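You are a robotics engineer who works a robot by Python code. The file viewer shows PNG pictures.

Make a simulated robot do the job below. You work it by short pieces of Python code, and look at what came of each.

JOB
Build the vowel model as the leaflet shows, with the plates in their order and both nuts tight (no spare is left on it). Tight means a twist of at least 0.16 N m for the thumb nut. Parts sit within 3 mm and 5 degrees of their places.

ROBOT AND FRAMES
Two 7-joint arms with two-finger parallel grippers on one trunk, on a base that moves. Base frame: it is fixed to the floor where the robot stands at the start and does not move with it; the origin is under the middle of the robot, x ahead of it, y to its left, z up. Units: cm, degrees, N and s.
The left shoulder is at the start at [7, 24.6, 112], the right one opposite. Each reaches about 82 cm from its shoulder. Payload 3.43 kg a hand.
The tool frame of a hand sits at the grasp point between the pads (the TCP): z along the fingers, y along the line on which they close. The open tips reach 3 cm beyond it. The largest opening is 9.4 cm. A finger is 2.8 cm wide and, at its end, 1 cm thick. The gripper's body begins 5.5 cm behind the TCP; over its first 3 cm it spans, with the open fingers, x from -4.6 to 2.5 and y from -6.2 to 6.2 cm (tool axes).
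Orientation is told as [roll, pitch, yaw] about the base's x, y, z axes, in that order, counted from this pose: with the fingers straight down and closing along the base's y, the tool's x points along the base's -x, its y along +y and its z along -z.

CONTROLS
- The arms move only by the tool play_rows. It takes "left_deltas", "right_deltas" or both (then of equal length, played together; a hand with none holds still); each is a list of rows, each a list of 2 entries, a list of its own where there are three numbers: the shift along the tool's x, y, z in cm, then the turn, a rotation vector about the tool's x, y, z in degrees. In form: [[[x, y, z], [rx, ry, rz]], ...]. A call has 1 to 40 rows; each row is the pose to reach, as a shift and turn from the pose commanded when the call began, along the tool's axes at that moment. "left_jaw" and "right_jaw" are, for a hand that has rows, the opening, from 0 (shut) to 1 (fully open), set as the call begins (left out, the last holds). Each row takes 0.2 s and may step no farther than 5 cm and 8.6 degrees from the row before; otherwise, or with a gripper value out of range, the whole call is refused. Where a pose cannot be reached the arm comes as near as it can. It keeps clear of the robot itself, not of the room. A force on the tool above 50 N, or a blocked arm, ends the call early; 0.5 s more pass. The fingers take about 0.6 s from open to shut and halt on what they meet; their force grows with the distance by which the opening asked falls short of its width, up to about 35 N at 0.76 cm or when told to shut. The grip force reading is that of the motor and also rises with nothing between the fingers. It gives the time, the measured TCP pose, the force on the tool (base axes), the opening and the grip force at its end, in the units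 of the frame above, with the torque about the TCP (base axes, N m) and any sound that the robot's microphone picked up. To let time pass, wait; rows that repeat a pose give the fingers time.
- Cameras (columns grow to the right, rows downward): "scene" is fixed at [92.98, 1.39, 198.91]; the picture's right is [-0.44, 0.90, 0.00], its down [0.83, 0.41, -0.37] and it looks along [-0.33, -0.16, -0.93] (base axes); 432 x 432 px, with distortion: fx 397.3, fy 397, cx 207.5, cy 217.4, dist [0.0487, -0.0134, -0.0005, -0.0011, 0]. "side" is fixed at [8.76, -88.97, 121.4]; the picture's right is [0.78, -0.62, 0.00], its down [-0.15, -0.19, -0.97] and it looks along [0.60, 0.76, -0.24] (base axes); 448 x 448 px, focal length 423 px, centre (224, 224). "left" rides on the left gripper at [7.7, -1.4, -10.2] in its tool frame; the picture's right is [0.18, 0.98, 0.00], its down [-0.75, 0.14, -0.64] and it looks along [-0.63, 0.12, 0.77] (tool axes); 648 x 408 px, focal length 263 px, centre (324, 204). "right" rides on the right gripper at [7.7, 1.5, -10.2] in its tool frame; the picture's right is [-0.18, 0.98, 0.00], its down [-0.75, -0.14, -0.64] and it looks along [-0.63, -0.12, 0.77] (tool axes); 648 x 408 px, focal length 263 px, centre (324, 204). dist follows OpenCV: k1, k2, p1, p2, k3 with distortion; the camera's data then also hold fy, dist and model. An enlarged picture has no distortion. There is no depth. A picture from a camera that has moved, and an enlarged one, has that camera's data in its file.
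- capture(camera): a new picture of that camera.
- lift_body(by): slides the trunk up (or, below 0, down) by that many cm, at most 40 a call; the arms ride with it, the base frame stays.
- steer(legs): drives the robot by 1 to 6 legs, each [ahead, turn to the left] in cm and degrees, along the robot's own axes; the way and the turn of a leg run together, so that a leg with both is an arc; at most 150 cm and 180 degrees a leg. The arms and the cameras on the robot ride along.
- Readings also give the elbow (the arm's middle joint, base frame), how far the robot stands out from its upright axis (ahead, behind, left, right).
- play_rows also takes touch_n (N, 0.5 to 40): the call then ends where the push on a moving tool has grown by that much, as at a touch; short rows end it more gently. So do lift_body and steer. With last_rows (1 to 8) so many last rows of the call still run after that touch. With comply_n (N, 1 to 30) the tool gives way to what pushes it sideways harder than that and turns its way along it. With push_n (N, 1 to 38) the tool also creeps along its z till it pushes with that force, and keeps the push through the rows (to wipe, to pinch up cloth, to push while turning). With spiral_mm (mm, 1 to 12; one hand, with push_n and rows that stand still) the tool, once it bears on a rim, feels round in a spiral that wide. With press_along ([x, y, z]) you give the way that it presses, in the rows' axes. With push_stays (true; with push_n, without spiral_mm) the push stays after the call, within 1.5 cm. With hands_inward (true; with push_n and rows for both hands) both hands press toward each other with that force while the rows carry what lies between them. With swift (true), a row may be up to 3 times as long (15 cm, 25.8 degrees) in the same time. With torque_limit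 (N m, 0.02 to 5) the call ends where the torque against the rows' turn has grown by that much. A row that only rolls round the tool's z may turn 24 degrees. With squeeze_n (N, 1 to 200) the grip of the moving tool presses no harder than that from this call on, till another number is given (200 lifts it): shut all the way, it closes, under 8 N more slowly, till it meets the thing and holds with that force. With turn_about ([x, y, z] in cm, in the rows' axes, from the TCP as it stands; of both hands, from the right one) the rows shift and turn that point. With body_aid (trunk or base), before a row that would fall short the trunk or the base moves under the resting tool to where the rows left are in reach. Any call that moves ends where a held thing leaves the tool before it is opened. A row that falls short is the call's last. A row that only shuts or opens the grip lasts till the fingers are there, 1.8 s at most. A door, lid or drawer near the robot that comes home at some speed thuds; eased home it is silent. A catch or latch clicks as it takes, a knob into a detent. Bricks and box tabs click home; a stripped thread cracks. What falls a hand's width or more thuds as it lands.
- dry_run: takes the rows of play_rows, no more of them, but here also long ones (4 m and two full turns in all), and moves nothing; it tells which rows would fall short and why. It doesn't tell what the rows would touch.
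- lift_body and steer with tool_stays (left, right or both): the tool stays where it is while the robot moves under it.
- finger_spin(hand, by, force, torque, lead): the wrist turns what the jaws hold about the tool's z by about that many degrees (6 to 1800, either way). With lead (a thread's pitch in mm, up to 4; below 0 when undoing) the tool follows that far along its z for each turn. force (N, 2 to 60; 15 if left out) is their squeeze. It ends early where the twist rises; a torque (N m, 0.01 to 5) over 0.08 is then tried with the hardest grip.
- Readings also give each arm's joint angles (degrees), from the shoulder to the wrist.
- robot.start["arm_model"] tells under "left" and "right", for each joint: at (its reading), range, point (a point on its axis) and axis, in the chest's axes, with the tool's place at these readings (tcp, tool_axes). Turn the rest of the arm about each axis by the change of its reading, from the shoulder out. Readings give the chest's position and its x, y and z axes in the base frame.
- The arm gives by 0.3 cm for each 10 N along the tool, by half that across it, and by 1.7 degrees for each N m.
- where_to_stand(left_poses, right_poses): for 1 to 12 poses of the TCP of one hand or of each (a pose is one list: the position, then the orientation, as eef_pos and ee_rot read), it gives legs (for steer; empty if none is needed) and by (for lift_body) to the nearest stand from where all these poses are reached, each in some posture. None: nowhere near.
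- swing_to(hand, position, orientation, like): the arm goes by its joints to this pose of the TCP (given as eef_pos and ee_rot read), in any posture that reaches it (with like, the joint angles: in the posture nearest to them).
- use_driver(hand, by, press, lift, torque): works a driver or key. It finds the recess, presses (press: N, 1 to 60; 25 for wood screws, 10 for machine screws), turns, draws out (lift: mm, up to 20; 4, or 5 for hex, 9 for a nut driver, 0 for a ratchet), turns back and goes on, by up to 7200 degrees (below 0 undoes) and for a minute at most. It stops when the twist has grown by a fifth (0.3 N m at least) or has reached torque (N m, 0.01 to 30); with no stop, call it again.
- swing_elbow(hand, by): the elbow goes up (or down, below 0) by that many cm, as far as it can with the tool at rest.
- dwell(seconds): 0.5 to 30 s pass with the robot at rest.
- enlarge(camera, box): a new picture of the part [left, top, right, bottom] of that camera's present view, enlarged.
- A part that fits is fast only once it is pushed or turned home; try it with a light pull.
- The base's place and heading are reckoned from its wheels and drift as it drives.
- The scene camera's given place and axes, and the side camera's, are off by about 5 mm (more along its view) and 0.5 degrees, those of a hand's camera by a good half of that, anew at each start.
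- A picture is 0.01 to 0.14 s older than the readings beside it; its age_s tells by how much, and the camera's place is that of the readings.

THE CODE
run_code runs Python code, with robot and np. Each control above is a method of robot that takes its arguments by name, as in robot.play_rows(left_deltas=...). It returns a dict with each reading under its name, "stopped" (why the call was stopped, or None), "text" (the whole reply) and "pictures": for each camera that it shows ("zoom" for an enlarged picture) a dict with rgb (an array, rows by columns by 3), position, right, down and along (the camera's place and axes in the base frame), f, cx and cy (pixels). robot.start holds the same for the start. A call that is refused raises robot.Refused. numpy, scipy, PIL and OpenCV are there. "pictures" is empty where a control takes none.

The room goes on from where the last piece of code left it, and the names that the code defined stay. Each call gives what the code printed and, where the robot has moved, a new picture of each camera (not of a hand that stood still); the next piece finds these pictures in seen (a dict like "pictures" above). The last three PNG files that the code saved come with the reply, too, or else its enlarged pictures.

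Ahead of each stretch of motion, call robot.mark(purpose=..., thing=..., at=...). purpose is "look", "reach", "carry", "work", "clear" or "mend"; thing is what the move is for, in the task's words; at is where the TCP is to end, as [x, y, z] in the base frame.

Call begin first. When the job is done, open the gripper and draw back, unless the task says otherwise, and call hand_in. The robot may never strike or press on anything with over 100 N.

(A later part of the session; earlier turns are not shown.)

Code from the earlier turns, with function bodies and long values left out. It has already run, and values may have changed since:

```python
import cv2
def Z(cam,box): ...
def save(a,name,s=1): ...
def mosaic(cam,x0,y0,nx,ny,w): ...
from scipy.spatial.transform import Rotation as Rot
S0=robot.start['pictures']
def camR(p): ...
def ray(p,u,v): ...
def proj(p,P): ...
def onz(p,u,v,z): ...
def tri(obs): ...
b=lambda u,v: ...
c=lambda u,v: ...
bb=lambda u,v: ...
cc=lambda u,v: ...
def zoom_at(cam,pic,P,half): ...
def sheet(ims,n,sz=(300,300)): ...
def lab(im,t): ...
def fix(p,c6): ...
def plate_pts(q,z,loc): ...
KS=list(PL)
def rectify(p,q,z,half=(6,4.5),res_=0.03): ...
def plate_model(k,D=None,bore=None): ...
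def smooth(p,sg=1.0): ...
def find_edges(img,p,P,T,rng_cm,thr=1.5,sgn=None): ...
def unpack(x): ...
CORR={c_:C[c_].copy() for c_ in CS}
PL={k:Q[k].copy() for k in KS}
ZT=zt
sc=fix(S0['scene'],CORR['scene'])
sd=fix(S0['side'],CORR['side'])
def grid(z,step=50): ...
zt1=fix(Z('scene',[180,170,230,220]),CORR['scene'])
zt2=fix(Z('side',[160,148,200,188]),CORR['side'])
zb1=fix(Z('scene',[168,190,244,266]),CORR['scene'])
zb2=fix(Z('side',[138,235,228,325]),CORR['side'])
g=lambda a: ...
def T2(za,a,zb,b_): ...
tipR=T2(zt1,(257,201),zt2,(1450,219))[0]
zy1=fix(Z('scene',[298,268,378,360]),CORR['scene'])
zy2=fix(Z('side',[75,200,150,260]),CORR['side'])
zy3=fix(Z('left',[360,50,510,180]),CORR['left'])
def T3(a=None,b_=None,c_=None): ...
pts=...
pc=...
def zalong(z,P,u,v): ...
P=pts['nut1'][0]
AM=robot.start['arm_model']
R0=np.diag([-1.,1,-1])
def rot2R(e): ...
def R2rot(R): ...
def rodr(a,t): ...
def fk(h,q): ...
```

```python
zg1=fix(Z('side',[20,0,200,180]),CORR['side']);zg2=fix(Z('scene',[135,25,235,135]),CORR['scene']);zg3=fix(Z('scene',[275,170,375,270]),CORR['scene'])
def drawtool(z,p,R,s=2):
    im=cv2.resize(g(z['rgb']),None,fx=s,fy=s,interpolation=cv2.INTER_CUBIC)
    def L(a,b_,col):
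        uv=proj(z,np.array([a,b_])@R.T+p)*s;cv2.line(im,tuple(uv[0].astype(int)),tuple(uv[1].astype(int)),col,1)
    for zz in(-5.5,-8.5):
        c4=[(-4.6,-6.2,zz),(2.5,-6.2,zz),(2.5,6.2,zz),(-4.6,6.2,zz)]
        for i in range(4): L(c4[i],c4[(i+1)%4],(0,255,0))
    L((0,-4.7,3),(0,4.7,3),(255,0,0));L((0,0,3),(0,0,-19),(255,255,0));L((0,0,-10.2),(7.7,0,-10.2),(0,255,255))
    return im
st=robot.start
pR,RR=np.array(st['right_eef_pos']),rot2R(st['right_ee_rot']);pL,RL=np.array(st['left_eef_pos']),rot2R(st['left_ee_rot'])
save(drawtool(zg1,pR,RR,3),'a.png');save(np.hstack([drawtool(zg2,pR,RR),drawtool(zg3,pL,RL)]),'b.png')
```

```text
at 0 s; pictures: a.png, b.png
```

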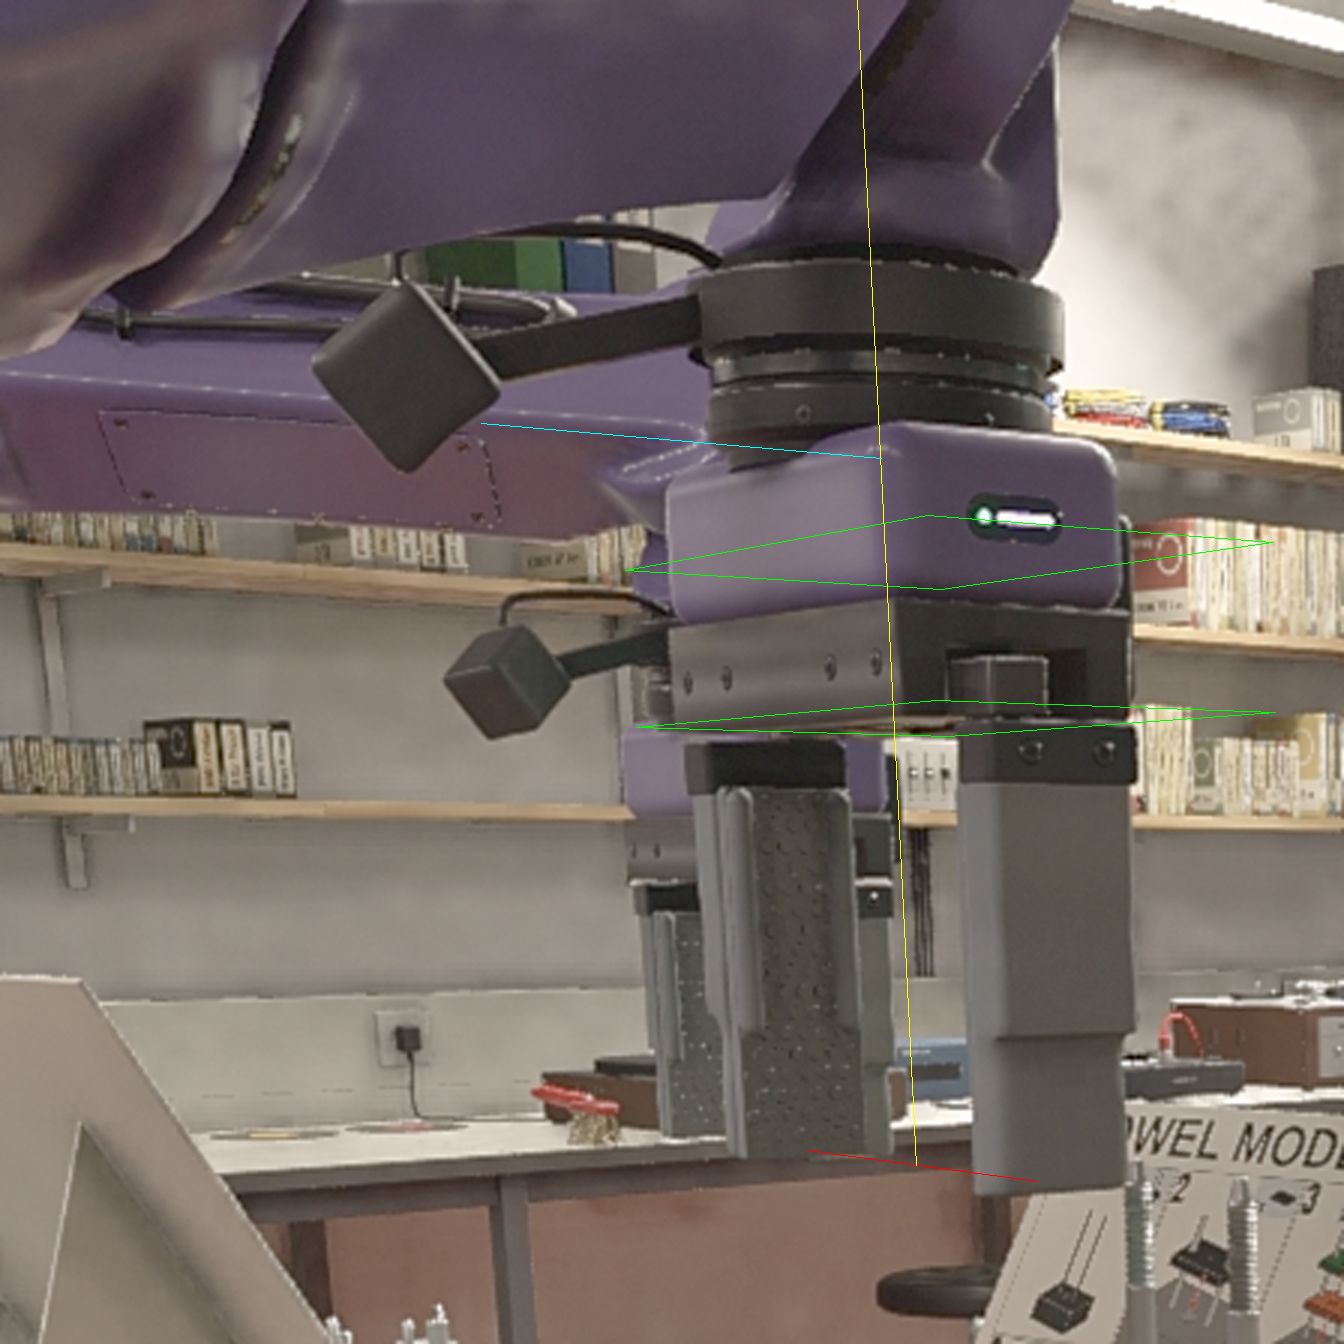

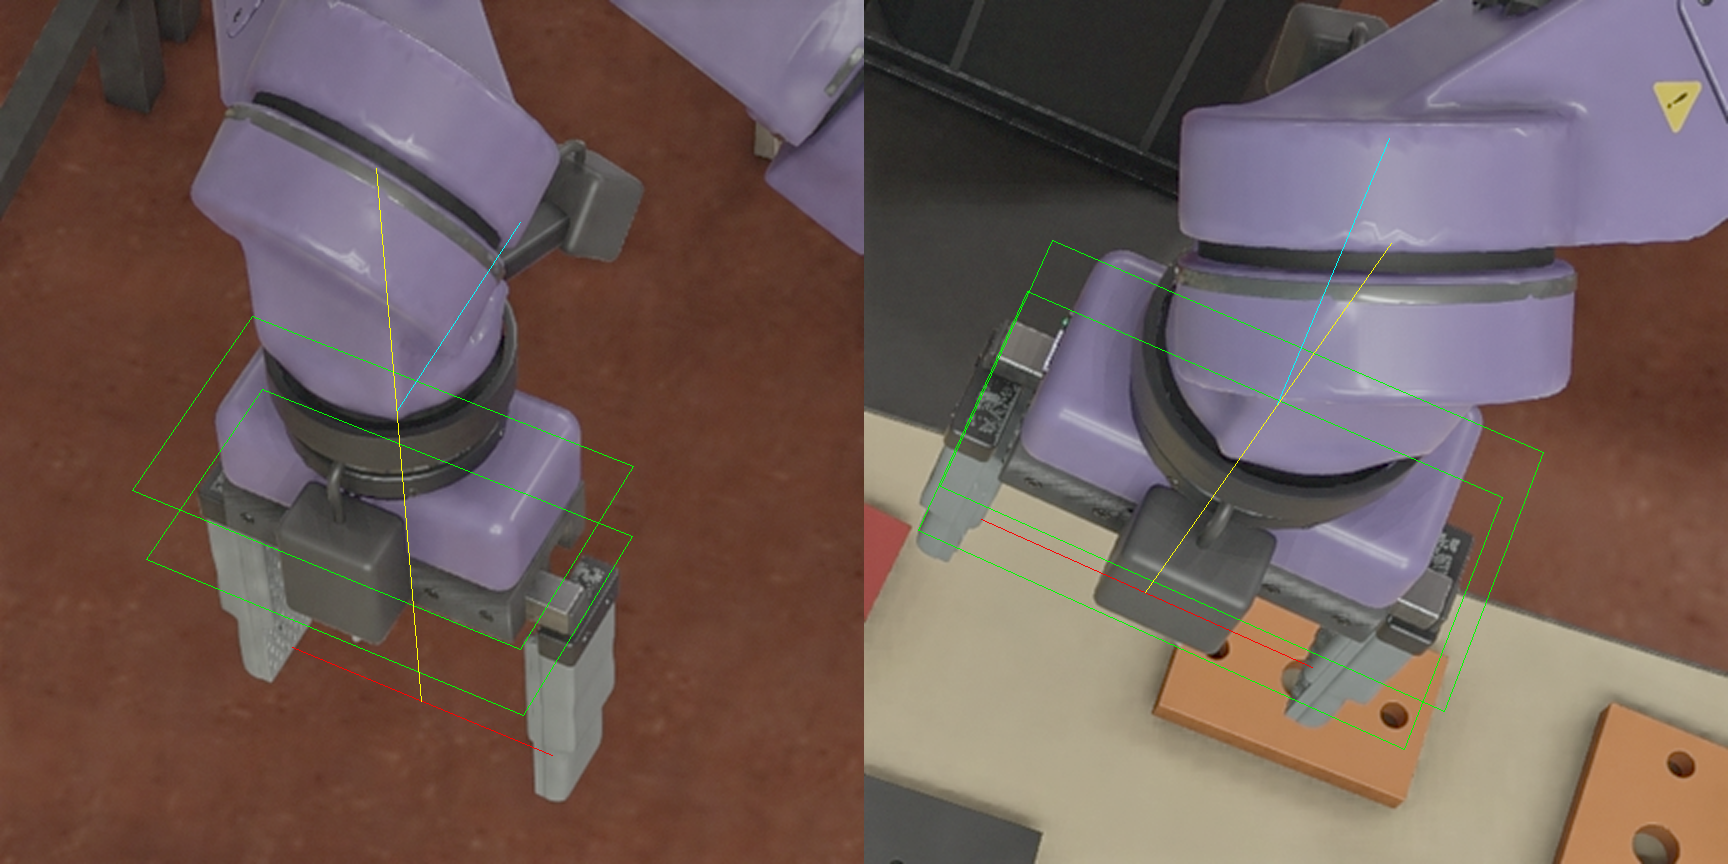

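```python
ze1=fix(Z('scene',[330,210,432,420]),CORR['scene']);ze2=fix(Z('side',[0,110,160,270]),CORR['side']);ze3=fix(Z('side',[0,224,448,448]),CORR['side'])
save(np.hstack([cv2.resize(g(ze1['rgb']),(864,864),interpolation=cv2.INTER_CUBIC),cv2.resize(g(ze2['rgb']),(896,896),interpolation=cv2.INTER_CUBIC)[:864]]),'a.png')
save(g(ze3['rgb']),'b.png',2)
ze4=fix(Z('scene',[216,0,432,260]),CORR['scene']);save(g(ze4['rgb']),'c.png',2)
scd=fix(S0['scene'],CORR['scene'])
for nm,uv in dict(frontR=(120,170),frontL=(393,253),backR=(38,339),backL=(362,432)).items(): print(nm,onz(scd,*uv,84.9))
r=robot.dry_run(left_deltas=[[[0,0,10],[0,0,0]],[[0,0,10],[0,0,90]],[[-40,0,10],[0,0,90]]]);print(r)
print(robot.where_to_stand(right_poses=[[85,-19,88,45,0,90]]))
```

```text
frontR [ 48.816 -52.844  84.9  ]
frontL [36.795 34.859 84.9  ]
backR [104.001 -45.32   84.9  ]
backL [86.154 41.021 84.9  ]
{'stopped': None, 'text': 'left hand would fall short: row 3 (row 3: the arm is stretched; short by 30.0 cm and 0.0 degrees; no clear posture reaches the last pose from here; it does with the base 45.0 cm ahead and 0.0 to the left; with body_aid the robot looks for a place from which the rows are in reach)', 'left hand would fall short': 'row 3 (row 3: the arm is stretched; short by 30.0 cm and 0.0 degrees; no clear posture reaches the last pose from here; it does with the base 45.0 cm ahead and 0.0 to the left; with body_aid the robot looks for a place from which the rows are in reach)', 'pictures': {}}
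{'stopped': None, 'text': 'legs: [[37.5, 0.0], [0.0, 15.0]]\nby: 0.0', 'legs': [[37.5, 0.0], [0.0, 15.0]], 'by': 0.0, 'pictures': {}}
at 0 s; pictures: scene, side, a.png, b.png, c.png
```

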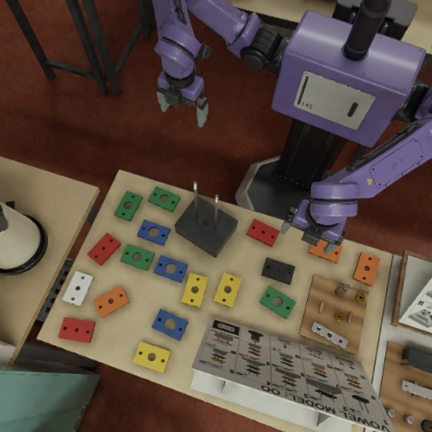

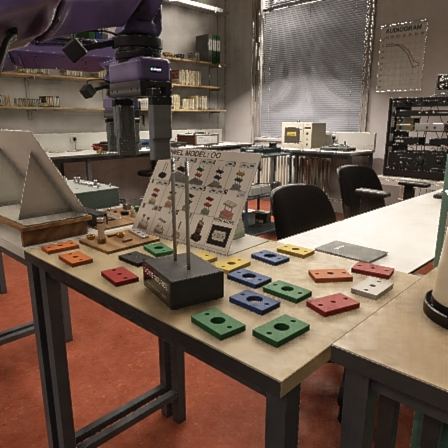

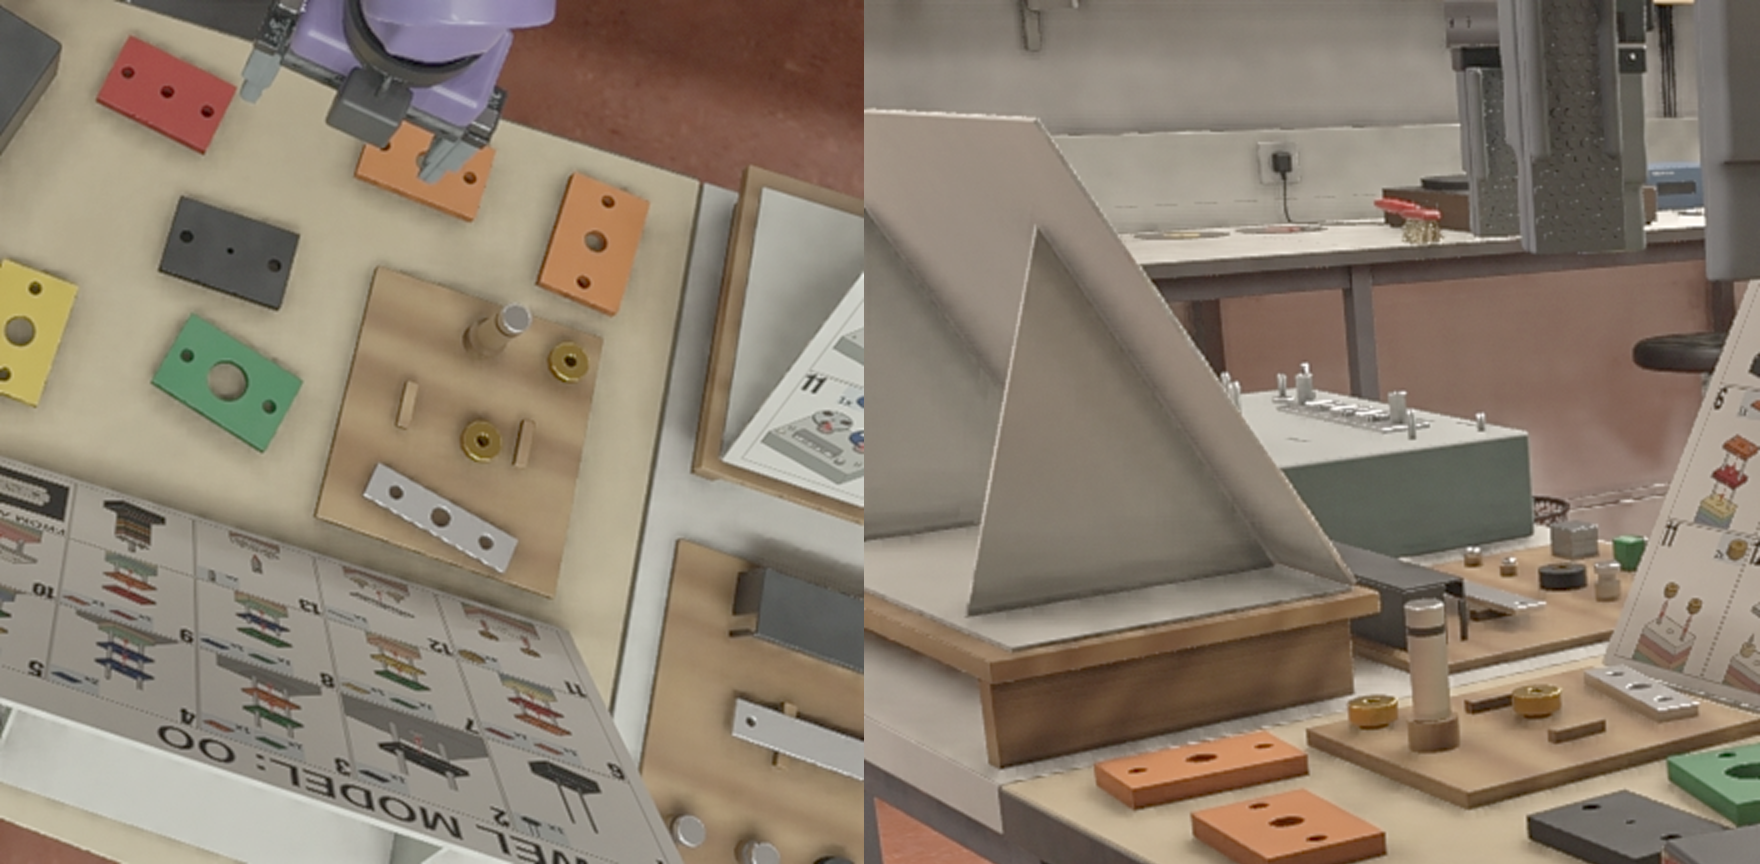

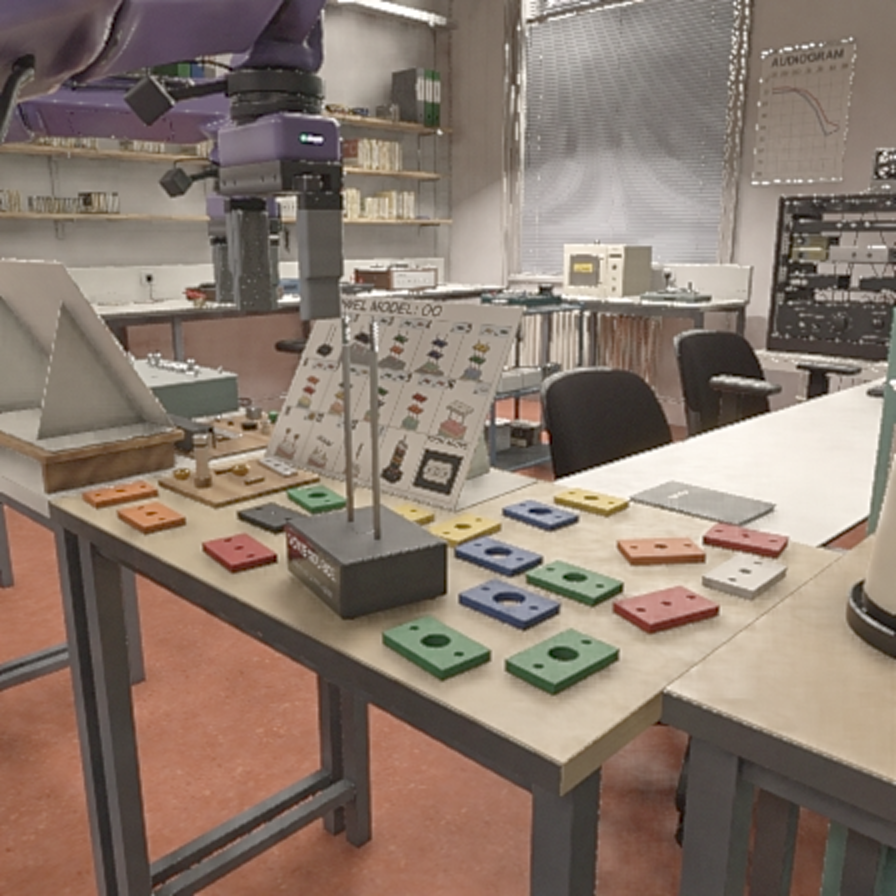

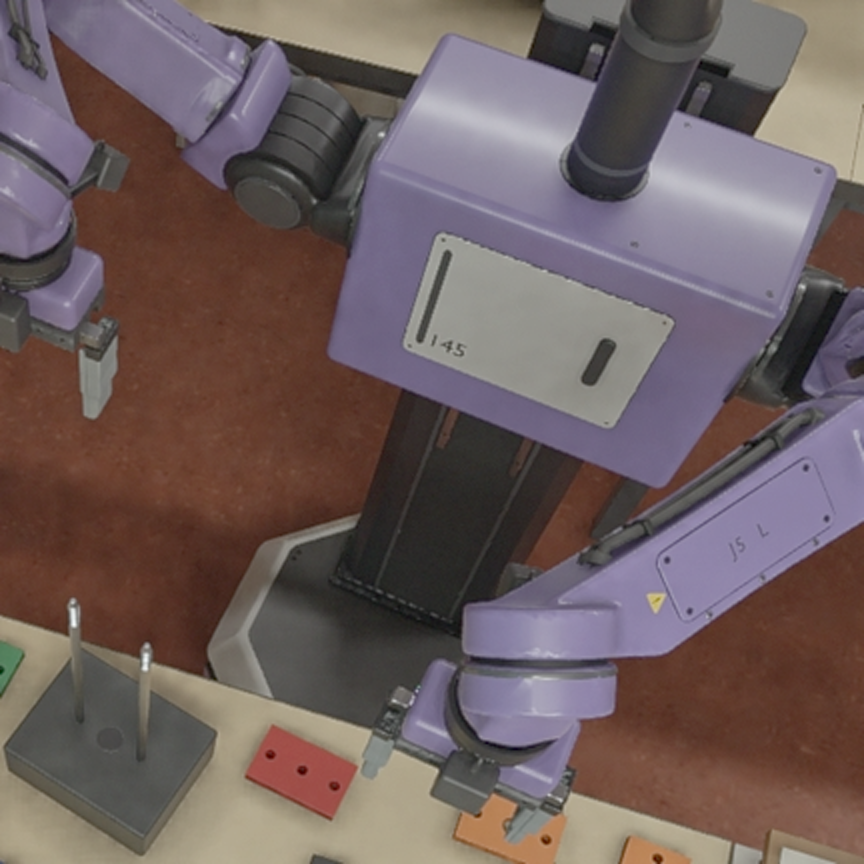

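```python
print('easel',T2(ze1,(724,460),ze2,(1354,582)),'box front',T2(ze1,(748,168),ze2,(990,662)),'box back',T2(ze1,(695,470),ze2,(1379,592)))
o_,d_=ray(ze2,(1038-864)/2,120/2)
for yy in(36,38,40):print(o_+d_*(yy-o_[1])/d_[1])
SG={'left':1,'right':-1}
def axes0(h):
    s=SG[h];return np.array([[0,-1,0],[s,0,0],[0,0,s],[0,1,0],[0,0,s],[0,-np.sqrt(.75),.5*s],[0,0,s]],float)
SH={h:np.array([6.98,24.63*SG[h],0.01]) for h in SG};E0=np.array([-2.965,0,-28.96]);W0=np.array([0,0,-62.40]);LT=19.0
RG=np.array(AM['left']['range'])
def FK(h,q):
    A=axes0(h);q=np.radians(q);Rs=[np.eye(3)]
    for i in range(7): Rs.append(Rs[-1]@rodr(A[i],q[i]))
    S=SH[h];E=S+Rs[3]@E0;W=E+Rs[4]@(W0-E0);R=Rs[7]@R0;p=W+R[:,2]*LT
    return dict(p=p,R=R,S=S,E=E,W=W,ax=np.array([Rs[i]@A[i] for i in range(7)]),Rs=Rs)
for h in SG: f=FK(h,AM[h]['q0']);print(f['p'],f['E'],AM[h]['tcp'])
def wrap(a): return (a+180)%360-180
def IK(h,p,R,psis=np.arange(-180,180,10)):
    A=axes0(h);S=SH[h];W=p-R[:,2]*LT;d=np.linalg.norm(W-S);out=[]
    a=-E0;b_=W0-E0;la,lb=np.linalg.norm(a),np.linalg.norm(b_)
    cs=(la*la+lb*lb-d*d)/(2*la*lb)
    if abs(cs)>1: return out
    g0=np.arccos(a@b_/la/lb)
    best=None
    for q4 in (np.arccos(cs)-g0,2*np.pi-np.arccos(cs)-g0,g0-np.arccos(cs),g0+np.arccos(cs)-2*np.pi):
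        w=E0+rodr(A[3],q4)@b_
        if abs(np.linalg.norm(w)-d)<1e-6 and RG[3,0]<=np.degrees(q4)<=RG[3,1] and (best is None or q4>best[0]): best=(q4,w)
    if best is None: return out
    q4,w=best;n0=w/d;e0=E0-n0*(E0@n0);e0/=np.linalg.norm(e0);F0=np.stack([n0,e0,np.cross(n0,e0)],1)
    n=(W-S)/d;dn=np.array([0,0,-1.])-n*(-n[2]);dn/=np.linalg.norm(dn);sdw=np.cross(n,dn)*SG[h]
    s=SG[h]
    for ps in psis:
        e=dn*np.cos(np.radians(ps))+sdw*np.sin(np.radians(ps));Rs=np.stack([n,e,np.cross(n,e)],1)@F0.T
        y,x_,z=Rot.from_matrix(Rs).as_euler('YXZ',degrees=True)
        for (yy,xx,zz) in((y,x_,z),(y+180,180-x_,z+180)):
            q123=np.array([-yy,xx*s,zz*s]);q123=(q123-RG[:3].mean(1)+180)%360-180+RG[:3].mean(1)
            if np.any(q123<RG[:3,0]) or np.any(q123>RG[:3,1]): continue
            Rw=(Rs@rodr(A[3],q4)).T@R@R0.T
            c6=(Rw[2,2]-.25)/.75
            if c6<-1: continue
            for sg in(1,-1):
                q6=sg*np.arccos(min(1,c6));R6=rodr(A[5],q6)
                q5=s*(np.arctan2(Rw[1,2],Rw[0,2])-np.arctan2(R6[1,2],R6[0,2]))
                R7=(rodr(A[4],q5)@R6).T@Rw;q7=s*np.arctan2(R7[1,0],R7[0,0])
                q=np.concatenate([q123,wrap(np.degrees([q4,q5,q6,q7]))])
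                if np.all(q>=RG[:,0]) and np.all(q<=RG[:,1]): out.append((ps,q))
    return out
f=FK('left',AM['left']['q0'])
for ps,q in IK('left',f['p'],f['R'],np.arange(-180,180,30)): print(ps,q,np.abs(FK('left',q)['p']-f['p']).max(),np.abs(FK('left',q)['R']-f['R']).max())
def spheres(h,q,w=7.0):
    f=FK(h,q);S,E,W=f['S'],f['E'],f['W'];a6=f['ax'][5]*SG[h];a5=f['ax'][4]*SG[h];out=[]
    for t in np.linspace(.2,1,5): out.append([*(S+(E-S)*t),5.5])
    F=W+a6*4.5+a5*4
    for t in np.linspace(.15,1,7): out.append([*(E+(F-E)*t),4.8])
    out+= [[*(W+a6*3.5),5.2],[*W,4.6]]
    return np.array(out),f
ims=[]
for z in(ze4,fix(Z('scene',[110,0,290,150]),CORR['scene'])):
    im=cv2.resize(g(z['rgb']),None,fx=2,fy=2)
    for h in SG:
        sp,f=spheres(h,AM[h]['q0']);P=sp[:,:3]+[0,0,112]
        for uv,P_,r_ in zip(proj(z,P)*2,P,sp[:,3]): cv2.circle(im,tuple(uv.astype(int)),int(2*r_*z['f']/((P_-z['position'])@z['along'])),(0,255,0),1)
    ims.append(im)
save(np.hstack(ims),'a.png')
```

```text
easel (array([57.729, 39.541, 91.627]), [0.02120838139892452, 0.021208381398929162]) box front (array([37.583, 35.769, 91.009]), [0.1316440429590293, 0.13164404295903792]) box back (array([58.82 , 38.351, 91.046]), [0.17998990030764211, 0.17998990030763157])
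[ 42.615  36.    117.518]
[ 43.146  38.    117.46 ]
[ 43.677  40.    117.401]
[55.892  8.092  3.755] [26.288 23.904 21.785] [55.9, 8.1, 3.75]
[ 39.711 -32.123   6.626] [ 12.174 -48.599  15.693] [39.73, -32.09, 6.63]
-180 [148.898  -9.905  15.915  62.73  148.214 102.225 166.896] 3.552713678800501e-14 6.060148043107727e-16
-180 [ 148.898   -9.905   15.915   62.73    31.806 -102.225   50.489] 4.263256414560601e-14 6.440431955107018e-16
90 [ 110.457   16.402   97.735   62.73   -21.398 -143.434  106.439] 3.552713678800501e-14 7.463647755390213e-16
120 [ 127.47    14.344   68.069   62.73   -11.892 -120.492   84.922] 3.019806626980426e-14 1.2564005825305147e-15
150 [ 141.076    4.67    40.679   62.73     6.768 -106.915   66.733] 2.842170943040401e-14 6.5404496055188055e-16
at 0 s; pictures: a.png
```

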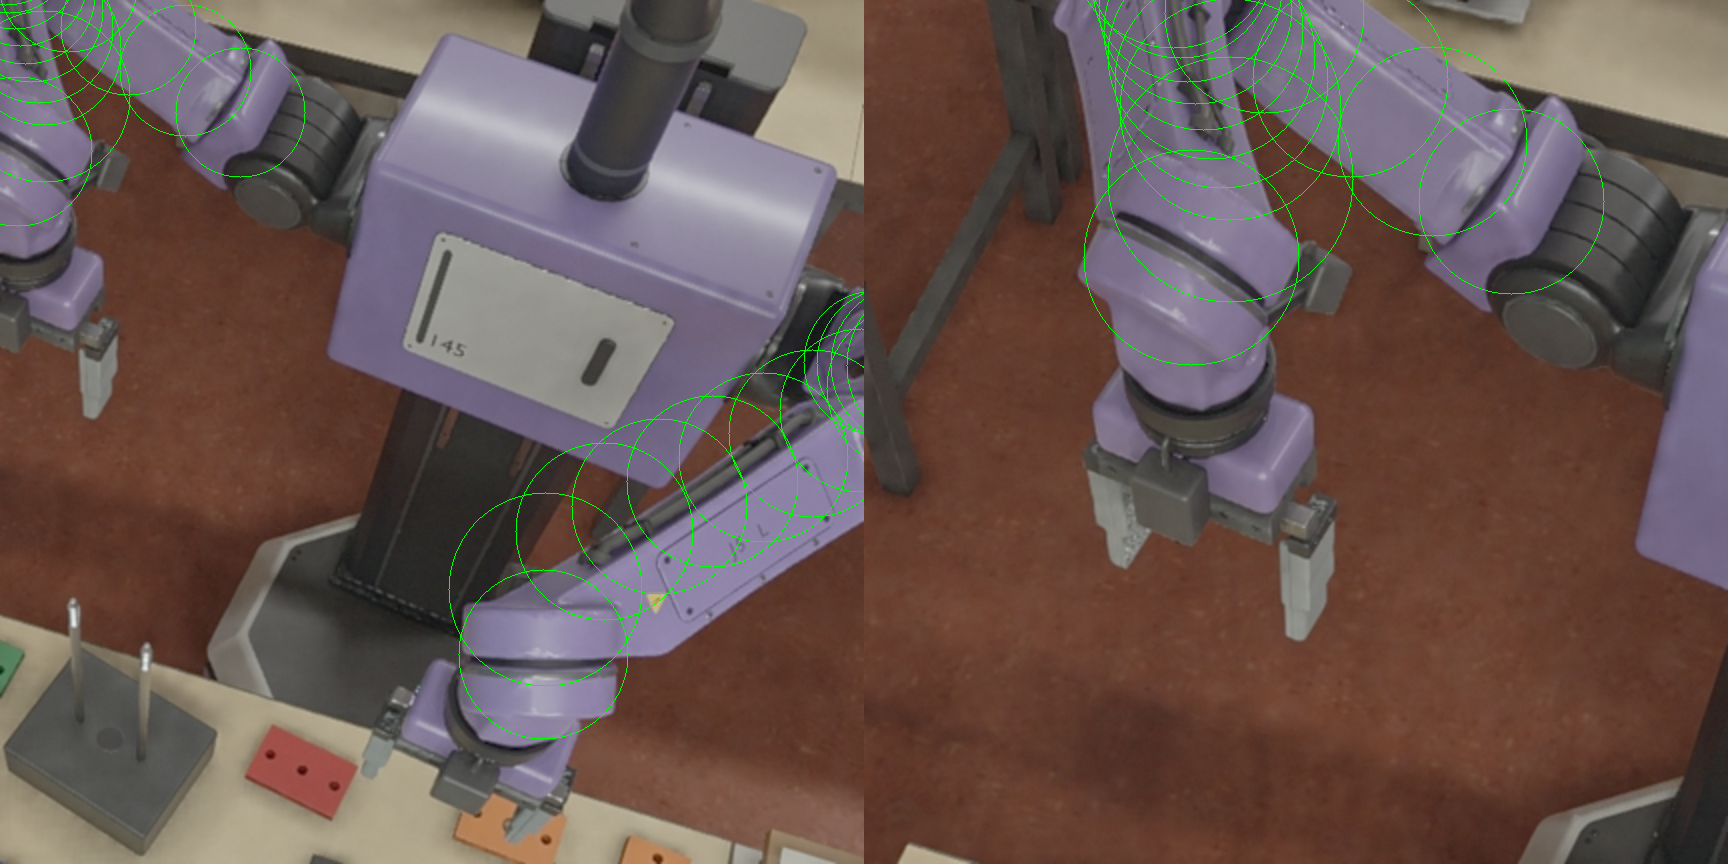

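```python
from scipy.spatial import ConvexHull
ZTAB=ZT-1.2;ZB=91.25;ZTIP=113.745
BASE=np.array([55.14,-18.295,82.28])
def dirv(a): return np.array([np.cos(np.radians(a)),np.sin(np.radians(a)),0.])
EZ=np.array([0,0,1.])
def hull(P): return ConvexHull(np.array(P,float)).equations
def boxpts(q,lx,ly,z0,z1): return np.vstack([plate_pts(q,z,[[a*lx/2,b_*ly/2] for a in(-1,1) for b_ in(-1,1)]) for z in(z0,z1)])
ext=np.array([-.15,.99,0])*43
LEAF=np.array([[78.2,-5.7,84.9],[92.9,-3.3,111.6],[92.9,-3.3,84.9]]);EAS=np.array([[58.8,38.2,84],[58.8,38.2,91.2],[43,37.3,117.7],[37.5,35.6,91.2],[37.5,35.6,84]])
HUL={'leaflet':hull(np.vstack([LEAF,LEAF+ext])),'easel':hull(np.vstack([EAS,EAS+ext])),'base':hull(boxpts(BASE,15,12,84.9,ZB)),
 'table':hull([[x_,y_,z_] for x_,y_ in((59,-130),(29,90),(90,90),(120,-130)) for z_ in(70,ZTAB)]),
 'tray':hull([[x_,y_,z_] for x_,y_ in((53.7,16.1),(51.6,31.8),(69.2,34.2),(71.3,18.4)) for z_ in(84,85.9)])}
CYL={'rodR':(54.71,-21.46,.4,ZTIP),'rodL':(55.57,-15.13,.4,ZTIP),'mic':(55.52,24.33,1.0,93.45),'nut1':(54.55,29.88,1.35,87.33),'nut2':(62.22,26.31,1.35,87.33),'lamp':(72,-78,14,140)}
def bx(x0,x1,y0,y1,z0,z1,st=1.0):
    gx,gy,gz=[np.linspace(a,b_,max(2,int(np.ceil((b_-a)/st))+1)) for a,b_ in((x0,x1),(y0,y1),(z0,z1))]
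    P=np.array(np.meshgrid(gx,gy,gz)).reshape(3,-1).T
    m=(np.isclose(P[:,0],x0)|np.isclose(P[:,0],x1)|np.isclose(P[:,1],y0)|np.isclose(P[:,1],y1)|np.isclose(P[:,2],z0)|np.isclose(P[:,2],z1));return P[m]
_gc={}
def grip_pts(h,w):
    key=(h,round(w,1))
    if key in _gc: return _gc[key]
    s=SG[h];Fg=[];
    for sg in(-1,1):
        Fg.append(bx(-1.4,1.4,w/2,w/2+1.0,0,3,.7)*[1,sg,1]);Fg.append(bx(-1.5,1.5,w/2,w/2+1.5,-7,0,1.)*[1,sg,1])
    Bd=[bx(-2.5,2.5,-4.9,4.9,-10.6,-5.5,.8),bx(-4.6,-2.5,-1.6,1.6,-10.5,-5.8,.8)]
    Bd.append(np.array([[3.6*np.cos(a),3.6*np.sin(a),z_] for a in np.arange(0,6.28,.3) for z_ in(-11,-12.5,-14)]))
    Rc=np.array([[0.18*s,0.98,0],[-.75,.14*s,-.64],[-.63,.12*s,.77]]);cc_=np.array([7.7,-1.45*s,-10.2])-1.6*Rc[2]
    Bd.append(bx(-1.45,1.45,-1.45,1.45,-1.45,1.45,.7)@Rc+cc_)
    Bd.append(np.array([np.array([3.4,-.6*s,-12.8])*(1-t)+cc_*t+d for t in np.linspace(0,1,6) for d in([0,.6,.5],[0,-.6,.5],[0,0,-.6])]))
    _gc[key]=(np.vstack(Fg),np.vstack(Bd));return _gc[key]
def sdist(P,r=0,skip=(),extra={}):
    out={}
    for k,Eq in {**HUL,**extra}.items():
        if k not in skip: out[k]=float(((P@Eq[:,:3].T+Eq[:,3]).max(1)-r).min())
    for k,(x_,y_,rr,zt_) in CYL.items():
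        if k in skip: continue
        dr=np.hypot(P[:,0]-x_,P[:,1]-y_)-rr;dz=P[:,2]-zt_
        out[k]=float((np.where((dr>0)&(dz>0),np.hypot(dr,dz),np.maximum(dr,dz))-r).min())
    return out
def mn(d): k=min(d,key=d.get);return round(d[k],2),k
def grasp_tool(kind,th,case,up,lift=0.15):
    # tool pose in a frame at the plate's bottom centre, x = direction to the hand
    t=np.radians(th);u=np.array([1.,0,0]);z=-u*np.sin(t)-EZ*np.cos(t);xb=-u*np.cos(t)+EZ*np.sin(t)
    corner=u*up+EZ*lift;p=corner-3*z+1.4*xb
    x_=xb if case=='B' else -xb
    return p,np.stack([x_,np.cross(z,x_),z],1)
def Rz(a): return rodr(EZ,np.radians(a))
def tool_at(c3,ang,G): return np.array(c3,float)+Rz(ang)@G[0],Rz(ang)@G[1]
# clearance of hand to the rods while lowering plate n
for kind,case,th,up in[('W','B',45,3.0),('W','B',50,2.6),('W','B',35,3.0),('W','A',40,3.2),('L','A',25,1.5),('L','A',30,1.3),('L','A',35,1.0),('L','B',30,1.3),('L','B',45,1.3)]:
    G=grasp_tool(kind,th,case,up);o=[]
    for n in(1,4,7,8,10,12,13,14):
        ang=BASE[2]+(180 if kind=='W' else 90);Fg,Bd=grip_pts('right',5.6 if kind=='W' else 8.8)
        o.append(min(min(sdist(np.vstack([Fg,Bd])@R.T+p)[k] for k in('rodR','rodL')) for p,R in[tool_at([*BASE[:2],z_],ang,G) for z_ in np.arange(ZB+1.2*(n-1),116,.7)]))
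    print(kind,case,th,up,np.round(o,2),'body low',round((Bd@G[1].T+G[0])[:,2].min(),2))
```

```text
W B 45 3.0 [0.74 0.74 1.3  2.39 2.4  2.4  2.4  2.4 ] body low 4.11
W B 50 2.6 [1.73 1.73 1.95 2.4  2.4  2.4  2.4  2.4 ] body low 3.36
W B 35 3.0 [-0.38 -0.38  1.13  1.13  1.13  1.13  1.69  2.4 ] body low 5.52
W A 40 3.2 [0.67 0.67 0.67 0.67 0.67 1.57 2.37 2.4 ] body low 4.66
L A 25 1.5 [0.81 0.81 0.81 0.81 0.81 0.81 0.81 0.81] body low 7.39
L A 30 1.3 [0.81 0.81 0.81 0.81 0.81 0.81 0.81 0.81] body low 6.96
L A 35 1.0 [0.81 0.81 0.81 0.81 0.81 0.81 0.81 0.81] body low 5.86
L B 30 1.3 [-0.36 -0.25  0.74  0.81  0.81  0.81  0.81  0.81] body low 6.17
L B 45 1.3 [0.82 0.82 0.82 0.82 0.82 0.82 0.82 0.82] body low 4.11
at 0 s; pictures: none, as the robot has not moved
```

```python
def to_chest(stand,p,R):
    Rb=Rz(stand[2]);return Rb.T@(p-np.array([stand[0],stand[1],stand[3]])),Rb.T@R
def from_chest(stand,P): return P@Rz(stand[2]).T+np.array([stand[0],stand[1],stand[3]])
def chest_clear(sp):
    d=np.abs(sp[2:,:3]-[3,0,-2])-[12,15,14];return (np.linalg.norm(np.maximum(d,0),axis=1)+np.minimum(d.max(1),0)-sp[2:,3]).min()
def options(h,stand,p,R,psis=np.arange(20,171,10),neg=True):
    pc,Rc=to_chest(stand,p,R);out=[]
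    for ps,q in IK(h,pc,Rc,psis):
        if neg and q[5]>0: continue
        sp,f=spheres(h,q);d=sdist(from_chest(stand,sp[:,:3]),sp[:,3]);d['chest']=chest_clear(sp)
        jm=np.minimum(q-RG[:,0],RG[:,1]-q);out.append((ps,q,mn(d),jm.min()))
    return out
def summ(h,stand,p,R,neg=True):
    o=[a for a in options(h,stand,p,R,neg=neg) if a[2][0]>1.5 and a[3]>6]
    if not o: return '--'
    m=o[len(o)//2];return 'psi%d..%d q%s'%(o[0][0],o[-1][0],np.round(m[1]).astype(int))
def hand_clear(h,p,R,w,skip=('table',),extra={}):
    Fg,Bd=grip_pts(h,w);return mn(sdist(np.vstack([Fg,Bd])@R.T+p,0,skip,extra))
GW=grasp_tool('W',50,'B',2.6);GL=grasp_tool('L',30,'A',1.3)
for stand in([0,0,0,112],[8,-5,0,118],[20,-8,0,120]):
    print('STAND',stand)
    for h,kind,G,ang in(('right','W',GW,BASE[2]+180),('left','W',GW,BASE[2]),('right','L',GL,BASE[2]+90),('left','L',GL,BASE[2]+90)):
        print(' place',h,kind,[summ(h,stand,*tool_at([*BASE[:2],z_],ang,G)) for z_ in(ZB,116)])
    for k in KS:
        for kind,G,offs in(('W',GW,(0,180)),('L',GL,(90,270))):
            for of in offs:
                ang=wrap(PL[k][2]+of);p,R=tool_at([*PL[k][:2],ZTAB],ang,G)
                for h in SG:
                    if (h=='left' and PL[k][1]<-16) or (h=='right' and PL[k][1]>0): continue
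                    hc=hand_clear(h,p,R,7 if kind=='W' else 9.4)
                    if hc[0]<0.5: continue
                    s=summ(h,stand,p,R)
                    if s!='--': print('  ',k,h,kind,int(ang),hc,s)
```

```text
[ 156   73   -5  110 -140  -18 -104]
   g2 right L 93 (1.39, 'base') psi60..170 q[109  44  49  78 -69 -95 149]
   g2 right L -86 (7.63, 'lamp') psi60..170 q[  95   47   56   38   -2 -103  -81]
   r1 right W 168 (8.4, 'base') psi70..160 q[ 105   51   47   77 -120  -32  -99]
   g3 right L -173 (3.76, 'base') psi60..170 q[104  40  52  67 -65 -46  30]
   y2 left W -174 (0.53, 'base') psi40..150 q[  86    2   75   70 -118  -80  -65]
   y2 right W -174 (0.53, 'base') psi30..170 q[  88   24   74   89 -127  -66  -78]
   r3 left W 88 (4.38, 'tray') psi50..170 q[119  22  32 101  33 -33  74]
   r3 left L 178 (1.84, 'base') psi20..150 q[ 94  17  75 110 -94 -93 125]
   r3 right L 178 (1.84, 'base') psi20..160 q[  85   27   83  115  -97 -102  126]
   r3 left L -1 (1.41, 'base') psi60..150 q[  92   -4   69   47  -11 -120  -94]
   r3 right L -1 (1.41, 'base') psi80..170 q[ 103    1   51   59   -1 -107 -104]
   k left W 97 (0.88, 'mic') psi160..170 q[123   7   7  87  74 -57  65]
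   k left L -172 (3.9, 'tray') psi30..170 q[ 93  27  75 101 -95 -87 114]
   g4 left W 83 (1.65, 'tray') psi140..170 q[ 92   8  19  26  58 -95  98]
   g4 left L 173 (1.7, 'tray') psi40..170 q[112  19  47  85 -81 -48  77]
   o2 left W -86 (3.83, 'tray') psi110..160 q[ 113   -3   44   89  -30 -119   27]
   o2 left L -176 (7.07, 'tray') psi50..170 q[ 125   44   42  136 -104  -70  123]
   o2 left L 3 (2.97, 'mic') psi130..170 q[ 122   14   27   85    4  -89 -126]
   o3 left L -87 (0.86, 'tray') psi90..170 q[ 108   47   58  112  -59 -117 -165]
STAND [8, -5, 0, 118]
 place right W ['psi80..170 q[130  51  21 112  10 -36  84]', 'psi80..120 q[ -39  113 -126  111  -12  -71  147]']
 place left W ['psi30..170 q[ 88  23  74  90 -39 -41 133]', 'psi90..170 q[133  18  59  89  11 -55 130]']
 place right L ['psi40..170 q[110  42  58 129 -98 -83 127]', 'psi80..140 q[ -48  135 -100  120  -51 -106  115]']
 place left L ['psi40..140 q[  85    0   83   94  -95 -100  121]', 'psi70..140 q[ 119   -1   93   85  -57 -108  114]']
   g1 right W -89 (9.39, 'base') psi100..170 q[127  59   6  93  18 -65  69]
   g1 right L -179 (3.14, 'base') psi50..150 q[ 141   65    6  136 -128  -50   99]
   g1 right L 0 (2.26, 'base') psi70..170 q[ 103   45   48   85  -28 -103 -120]
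   g2 right W -176 (12.73, 'base') psi60..170 q[ 131  106   21  125 -145  -37 -120]
   g2 right L 93 (1.39, 'base') psi130..170 q[124  27  17  99 -65 -67 158]
   g2 right L -86 (7.63, 'lamp') psi80..170 q[115  58  28  76  -9 -72 -89]
   b1 right W -84 (6.77, 'base') psi70..170 q[ 89  50  56  60   7 -85  91]
   b1 right L 5 (1.34, 'base') psi70..170 q[  89   20   58   40  -18 -122 -128]
   r1 right W 168 (8.4, 'base') psi70..150 q[  92   62   58   97 -143  -47  -77]
   g3 right L -173 (3.76, 'base') psi60..170 q[106  46  47  91 -94 -40  60]
   b2 right W -83 (5.83, 'base') psi50..170 q[ 79  28  71  34   4 -92 100]
   y1 left L 101 (2.19, 'leaflet') psi40..160 q[ 81  -4  76  33 -42 -64 -35]
   y2 left W -174 (0.53, 'base') psi50..150 q[  83   14   68   93 -125  -88  -48]
   y2 right W -174 (0.53, 'base') psi50..160 q[  91   15   60   97 -130  -73  -53]
   y2 left L 95 (2.82, 'leaflet') psi40..170 q[ 90  18  66  64 -38 -56 -40]
   w right W -172 (13.89, 'base') psi130..170 q[ 96  29  25  49  30 -10 112]
   r3 left W 88 (4.38, 'tray') psi60..170 q[124  13  13 116  79 -40  29]
   r3 left L 178 (1.84, 'base') psi20..150 q[ 100   19   58  126 -105  -86  143]
   r3 right L 178 (1.84, 'base') psi20..150 q[  81   14   74  117 -101 -106  145]
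   r3 left L -1 (1.41, 'base') psi60..170 q[  99   10   56   81  -20  -92 -101]
   r3 right L -1 (1.41, 'base') psi150..160 q[ 114  -16   28   73   19  -80 -122]
   k left W 97 (0.88, 'mic') psi170..170 q[122  14   2 102  79 -54  43]
   k left L -172 (3.9, 'tray') psi30..170 q[ 121   15   35  119 -106  -54  137]
   k left L 7 (3.91, 'tray') psi60..170 q[  95   17   56   64  -16 -103 -106]
   g4 left W 83 (1.65, 'tray') psi160..170 q[105  14   6  63  64 -79  70]
   g4 left W -96 (4.68, 'base') psi80..140 q[  83   -5   64   50  -62 -133    9]
   g4 left L 173 (1.7, 'tray') psi140..170 q[ 126    7   19  105 -111  -21  112]
   o2 left W -86 (3.83, 'tray') psi110..160 q[ 112    1   38  107  -42 -105   34]
   o2 left L 3 (2.97, 'mic') psi140..170 q[ 127   14   13  104   -1  -66 -141]
   o3 left L -87 (0.86, 'tray') psi80..110 q[  92   65   63  127  -76 -120 -161]
STAND [20, -8, 0, 120]
 place right W ['psi90..170 q[140  54   6 136  16 -16  62]', 'psi90..90 q[ -28   96 -129  138  -25  -68  165]']
 place left W ['psi100..170 q[121  12  37 118  66 -17  36]', 'psi50..150 q[133  35  67 120 -14 -41 147]']
 place right L ['--', 'psi100..140 q[ -44  137  -93  138  -40 -110  136]']
 place left L ['psi40..130 q[  84    1   78  115  -92 -112  146]', 'psi90..160 q[135   5  88 110 -47 -97 127]']
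   g1 right W -89 (9.39, 'base') psi60..170 q[ 11  99 128 117 -18 -56  82]
   g1 right L 0 (2.26, 'base') psi70..170 q[ 113   53   37  114  -41  -87 -112]
   g2 right W 3 (10.21, 'base') psi100..170 q[ 100   33   32   68   -5 -119   50]
   g2 right L -86 (7.63, 'lamp') psi80..170 q[147  68  -6 107 -24 -54 -90]
   b1 right W -84 (6.77, 'base') psi90..170 q[114  61  24  96   5 -60  75]
   b1 right L 5 (1.34, 'base') psi70..170 q[ 100   37   50   87  -30  -99 -119]
   r1 right W 168 (8.4, 'base') psi90..120 q[  99   72   43  122 -156  -61  -59]
   r1 right L -101 (4.86, 'lamp') psi80..170 q[111  55  31  79 -13 -57 -79]
   r1 right L 78 (10.28, 'base') psi150..170 q[114  13  15  80 -41 -70 160]
   g3 right W 96 (4.56, 'base') psi90..130 q[  87   18   61   83  -66 -131   20]
   g3 right W -83 (8.52, 'base') psi70..170 q[ 90  54  54  71   3 -76  87]
   g3 right L -173 (3.76, 'base') psi70..160 q[ 114   54   35  118 -120  -46   92]
   g3 right L 6 (10.19, 'base') psi70..170 q[  91   24   56   55  -22 -113 -126]
   b2 right W -83 (5.83, 'base') psi60..170 q[ 94  48  50  84  -1 -58  88]
   b2 right L 6 (7.55, 'base') psi60..170 q[  91   13   57   55  -19 -110 -118]
   y1 left L 101 (2.19, 'leaflet') psi30..170 q[ 84  22  73  85 -70 -48  -9]
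   y1 right L -78 (4.97, 'leaflet') psi40..170 q[ 91  30  64  81 -38 -58 -54]
   y2 left W -174 (0.53, 'base') psi50..150 q[  84   18   60  116 -123 -106  -25]
   y2 right W -174 (0.53, 'base') psi50..60 q[  49   20   91  111 -148 -104  -62]
   y2 left L 95 (2.82, 'leaflet') psi40..170 q[109  26  40 100 -39 -26 -42]
   y2 left L -84 (1.42, 'base') psi70..130 q[  83   -2   73   65  -54 -125 -152]
   y2 right L -84 (1.42, 'base') psi60..170 q[ 99  19  53  89 -41 -39 -42]
   w right W -172 (13.89, 'base') psi70..170 q[  86   62   63   90 -143  -23 -106]
   w right L 97 (20.58, 'lamp') psi50..170 q[ 83  18  69  37 -78 -93 136]
   o1 right W 147 (11.23, 'base') psi50..170 q[  87   31   61   87 -121  -85  -41]
   o1 right L -122 (17.01, 'base') psi60..170 q[ 93  38  55  62 -30 -48 -44]
   r2 right L -162 (22.02, 'base') psi50..170 q[ 80  20  71  25 -51 -50  -5]
   b3 right W -88 (10.15, 'leaflet') psi50..170 q[ 77  16  69  30   2 -79 101]
   b3 left L -178 (3.09, 'leaflet') psi30..140 q[  77   -5   82   53 -104  -75   93]
   b3 right L -178 (3.09, 'leaflet') psi60..170 q[ 96  15  55  78 -96 -54  91]
   y3 right L -171 (5.5, 'leaflet') psi40..170 q[ 84   5  67  40 -81 -51  50]
   r3 left W 88 (4.38, 'tray') psi50..170 q[121  28   9 135  91 -29  -9]
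   r3 left L -1 (1.41, 'base') psi50..170 q[ 96  24  59 110 -40 -80 -87]
   r3 right L -1 (1.41, 'base') psi150..150 q[ 117  -15   39   95    4  -59 -114]
   k left W 97 (0.88, 'mic') psi160..170 q[126  23  -6 123  86 -49  17]
   k left L 7 (3.91, 'tray') psi110..170 q[ 114   21   32  100  -16  -70 -118]
   g4 left W 83 (1.65, 'tray') psi150..170 q[117  30   5  94  49 -60  51]
   g4 left W -96 (4.68, 'base') psi100..150 q[ 100    1   45   89  -50 -116   26]
   g4 left L 173 (1.7, 'tray') psi130..160 q[ 128   20   18  130 -137  -40  141]
   o2 left W -86 (3.83, 'tray') psi100..150 q[ 107    5   39  127  -50 -102   55]
   o2 left L 3 (2.97, 'mic') psi140..170 q[ 133   20    6  128  -18  -46 -141]
at 0 s; pictures: none, as the robot has not moved
```

```python
def summ2(h,stand,p,R):
    o=[a for a in options(h,stand,p,R) if a[2][0]>1.5 and a[3]>6 and a[1][0]>0]
    if not o: return '       --       '
    m=o[len(o)//2];q=m[1];return '%3d-%3d %3d%5d%5d%5d'%(o[0][0],o[-1][0],q[3],q[4],q[5],q[6])
def near_ang(k,kind,a):
    c_=[wrap(PL[k][2]+o) for o in((0,180) if kind=='W' else(90,270))];return min(c_,key=lambda b_:abs(wrap(b_-a)))
GV=grasp_tool('W',10,'A',0)
CH=[('k','left','L',180),('o2','left','L',180),('o3','left','W',180),('o3','left','V',180),('g4','left','L',180),('r3','left','L',180),('y2','left','L',90),('y1','left','L',90),
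('g1','right','W',-90),('g1','right','L',180),('b1','right','W',-90),('b2','right','W',-90),('g3','right','W',-90),('g3','right','L',180),('g2','right','W',180),('g2','right','L',-90),('r1','right','W',180),('r1','right','L',-90),('b3','right','W',-90),('b3','right','L',180),('o1','right','W',147),('w','right','W',180)]
GG={'W':GW,'L':GL,'V':GV}
stands=[[0,0,0,118],[0,0,0,124],[10,-6,0,122],[16,-8,0,122]]
print(stands)
for h,kind,ang in(('right','W',BASE[2]+180),('right','L',BASE[2]+90),('left','L',BASE[2]+90),('left','W',BASE[2])):
    for z_ in(ZB,116): print('%-12s'%(h[0]+kind+str(int(z_))),*['%-25s'%summ2(h,s,*tool_at([*BASE[:2],z_],ang,GG[kind])) for s in stands])
for k,h,kind,a in CH:
    ang=near_ang(k,'L' if kind=='L' else 'W',a);p,R=tool_at([*PL[k][:2],ZTAB],ang,GG[kind])
    print('%-12s'%(k+' '+h[0]+kind+str(int(ang))),*['%-25s'%summ2(h,s,p,R) for s in stands],hand_clear(h,p,R,9.4 if kind=='L' else 7))
```

```text
[[0, 0, 0, 118], [0, 0, 0, 124], [10, -6, 0, 122], [16, -8, 0, 122]]
rW91          70-170  89    0  -54   98  70-170  84    0  -51   92  80-170 113   11  -29   75  80-170 126   15  -19   63
rW116         70-170  88   13  -77  125  70-170  91    8  -70  118  80-120 118  -18  -64  145  90-100 131  -21  -59  151
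rL91          50-170 115  -97  -73  107  50-170 111 -107  -69  110  30-170 129 -105  -91  131  30-160 137 -103  -99  146
rL116         60-140 107  -58 -106  100  60-150 112  -65  -89   97  80-140 126  -55 -104  120  90-140 134  -49 -101  128
lL91          50-110  64 -102  -94  101  60-100  59 -108  -86   99  40-140  96 -100  -97  124  30-140 109  -98 -104  137
lL116        100-110  53  -59 -101   94  80-120  60  -71 -101   99  70-150  94  -60 -105  119  80-160 107  -54 -100  125
lW91          30-160  58  -24  -53  124  30-160  50  -21  -52  116  30-170  93  -42  -35  130  30-170 108  -14  -16  102
lW116         60-160  56   -6  -72  143  50-170  61   -9  -64  137  90-170  97    8  -47  125 100-170 113   22  -40  112
k lL-172      30-170  96 -103  -81  114  30-170  91 -111  -75  115  30-170 119 -114  -63  140  30-150 131 -119  -75  147 (3.9, 'tray')
o2 lL-176     50-170 131 -115  -75  124  40-160 125 -126  -78  122        --                        --                 (7.07, 'tray')
o3 lW-177           --                        --                        --                        --                 (1.61, 'easel')
o3 lV-177    130-170 117  -67  -30   62 140-170 112  -76  -18   68  50-150 130  -99  -89   65        --                 (2.24, 'easel')
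g4 lL173      40-170  80  -97  -57   79  40-170  74 -103  -51   79  50-170 106 -122  -29  119 130-170 119 -136  -35  135 (1.7, 'tray')
r3 lL178      20-150 106 -105  -94  123  20-150 100 -114  -88  123  20-150 126 -113  -92  144        --                 (1.84, 'base')
y2 lL95             --                        --                  40-170  68  -42  -50  -41  40-170  87  -44  -36  -40 (2.82, 'leaflet')
y1 lL101            --                        --                  30-170  42  -47  -57  -34  30-170  70  -62  -49  -19 (2.19, 'leaflet')
g1 rW-89      80-170  63   15  -85   83  80-170  53   14  -85   79 100-170  94   15  -60   64  60-170 107  -14  -56   80 (9.39, 'base')
g1 rL-179     90-160 117 -116  -33   83  90-150 111 -125  -38   83  50-150 135 -135  -57  100        --                 (3.14, 'base')
b1 rW-84            --                        --                  70-170  63    3  -79   86  80-170  83    8  -64   75 (6.77, 'base')
b2 rW-83            --                        --                  50-170  39    0  -84   95  60-170  68    2  -64   87 (5.83, 'base')
g3 rW-83            --                        --                        --                  60-170  52    6  -84   88 (8.52, 'base')
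g3 rL-173     60-170  62  -69  -40   28  60-170  55  -70  -35   24  60-160  92 -106  -45   65  60-160 107 -116  -49   80 (3.76, 'base')
g2 rW-176    100-170 105  149  -24  -11 100-170  97  147  -28   -9  60- 80 123 -143  -41 -140  70- 70 133 -150  -39 -140 (12.73, 'base')
g2 rL-86      60-170  28   -3 -101  -86        --                  80-170  79  -13  -65  -92 100-170  96   -8  -51 -100 (7.63, 'lamp')
r1 rW168      70-150  71 -130  -32 -100  60-140  62 -138  -30 -104  70-140  98 -151  -48  -69  80-130 111 -155  -56  -60 (8.4, 'base')
r1 rL-101           --                        --                  60-170  26   -7  -84  -76  70-170  64  -19  -64  -73 (4.86, 'lamp')
b3 rW-88            --                        --                        --                        --                 (10.15, 'leaflet')
b3 rL-178           --                        --                        --                  90-120  62  -96  -55   78 (3.09, 'leaflet')
o1 rW147            --                        --                  90-130  51 -121  -65  -63  50-170  73 -122  -77  -48 (11.23, 'base')
w rW-172            --                        --                 140-170  52   87  -11   63  70-170  76 -135  -17 -115 (13.89, 'base')
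at 0 s; pictures: none, as the robot has not moved
```

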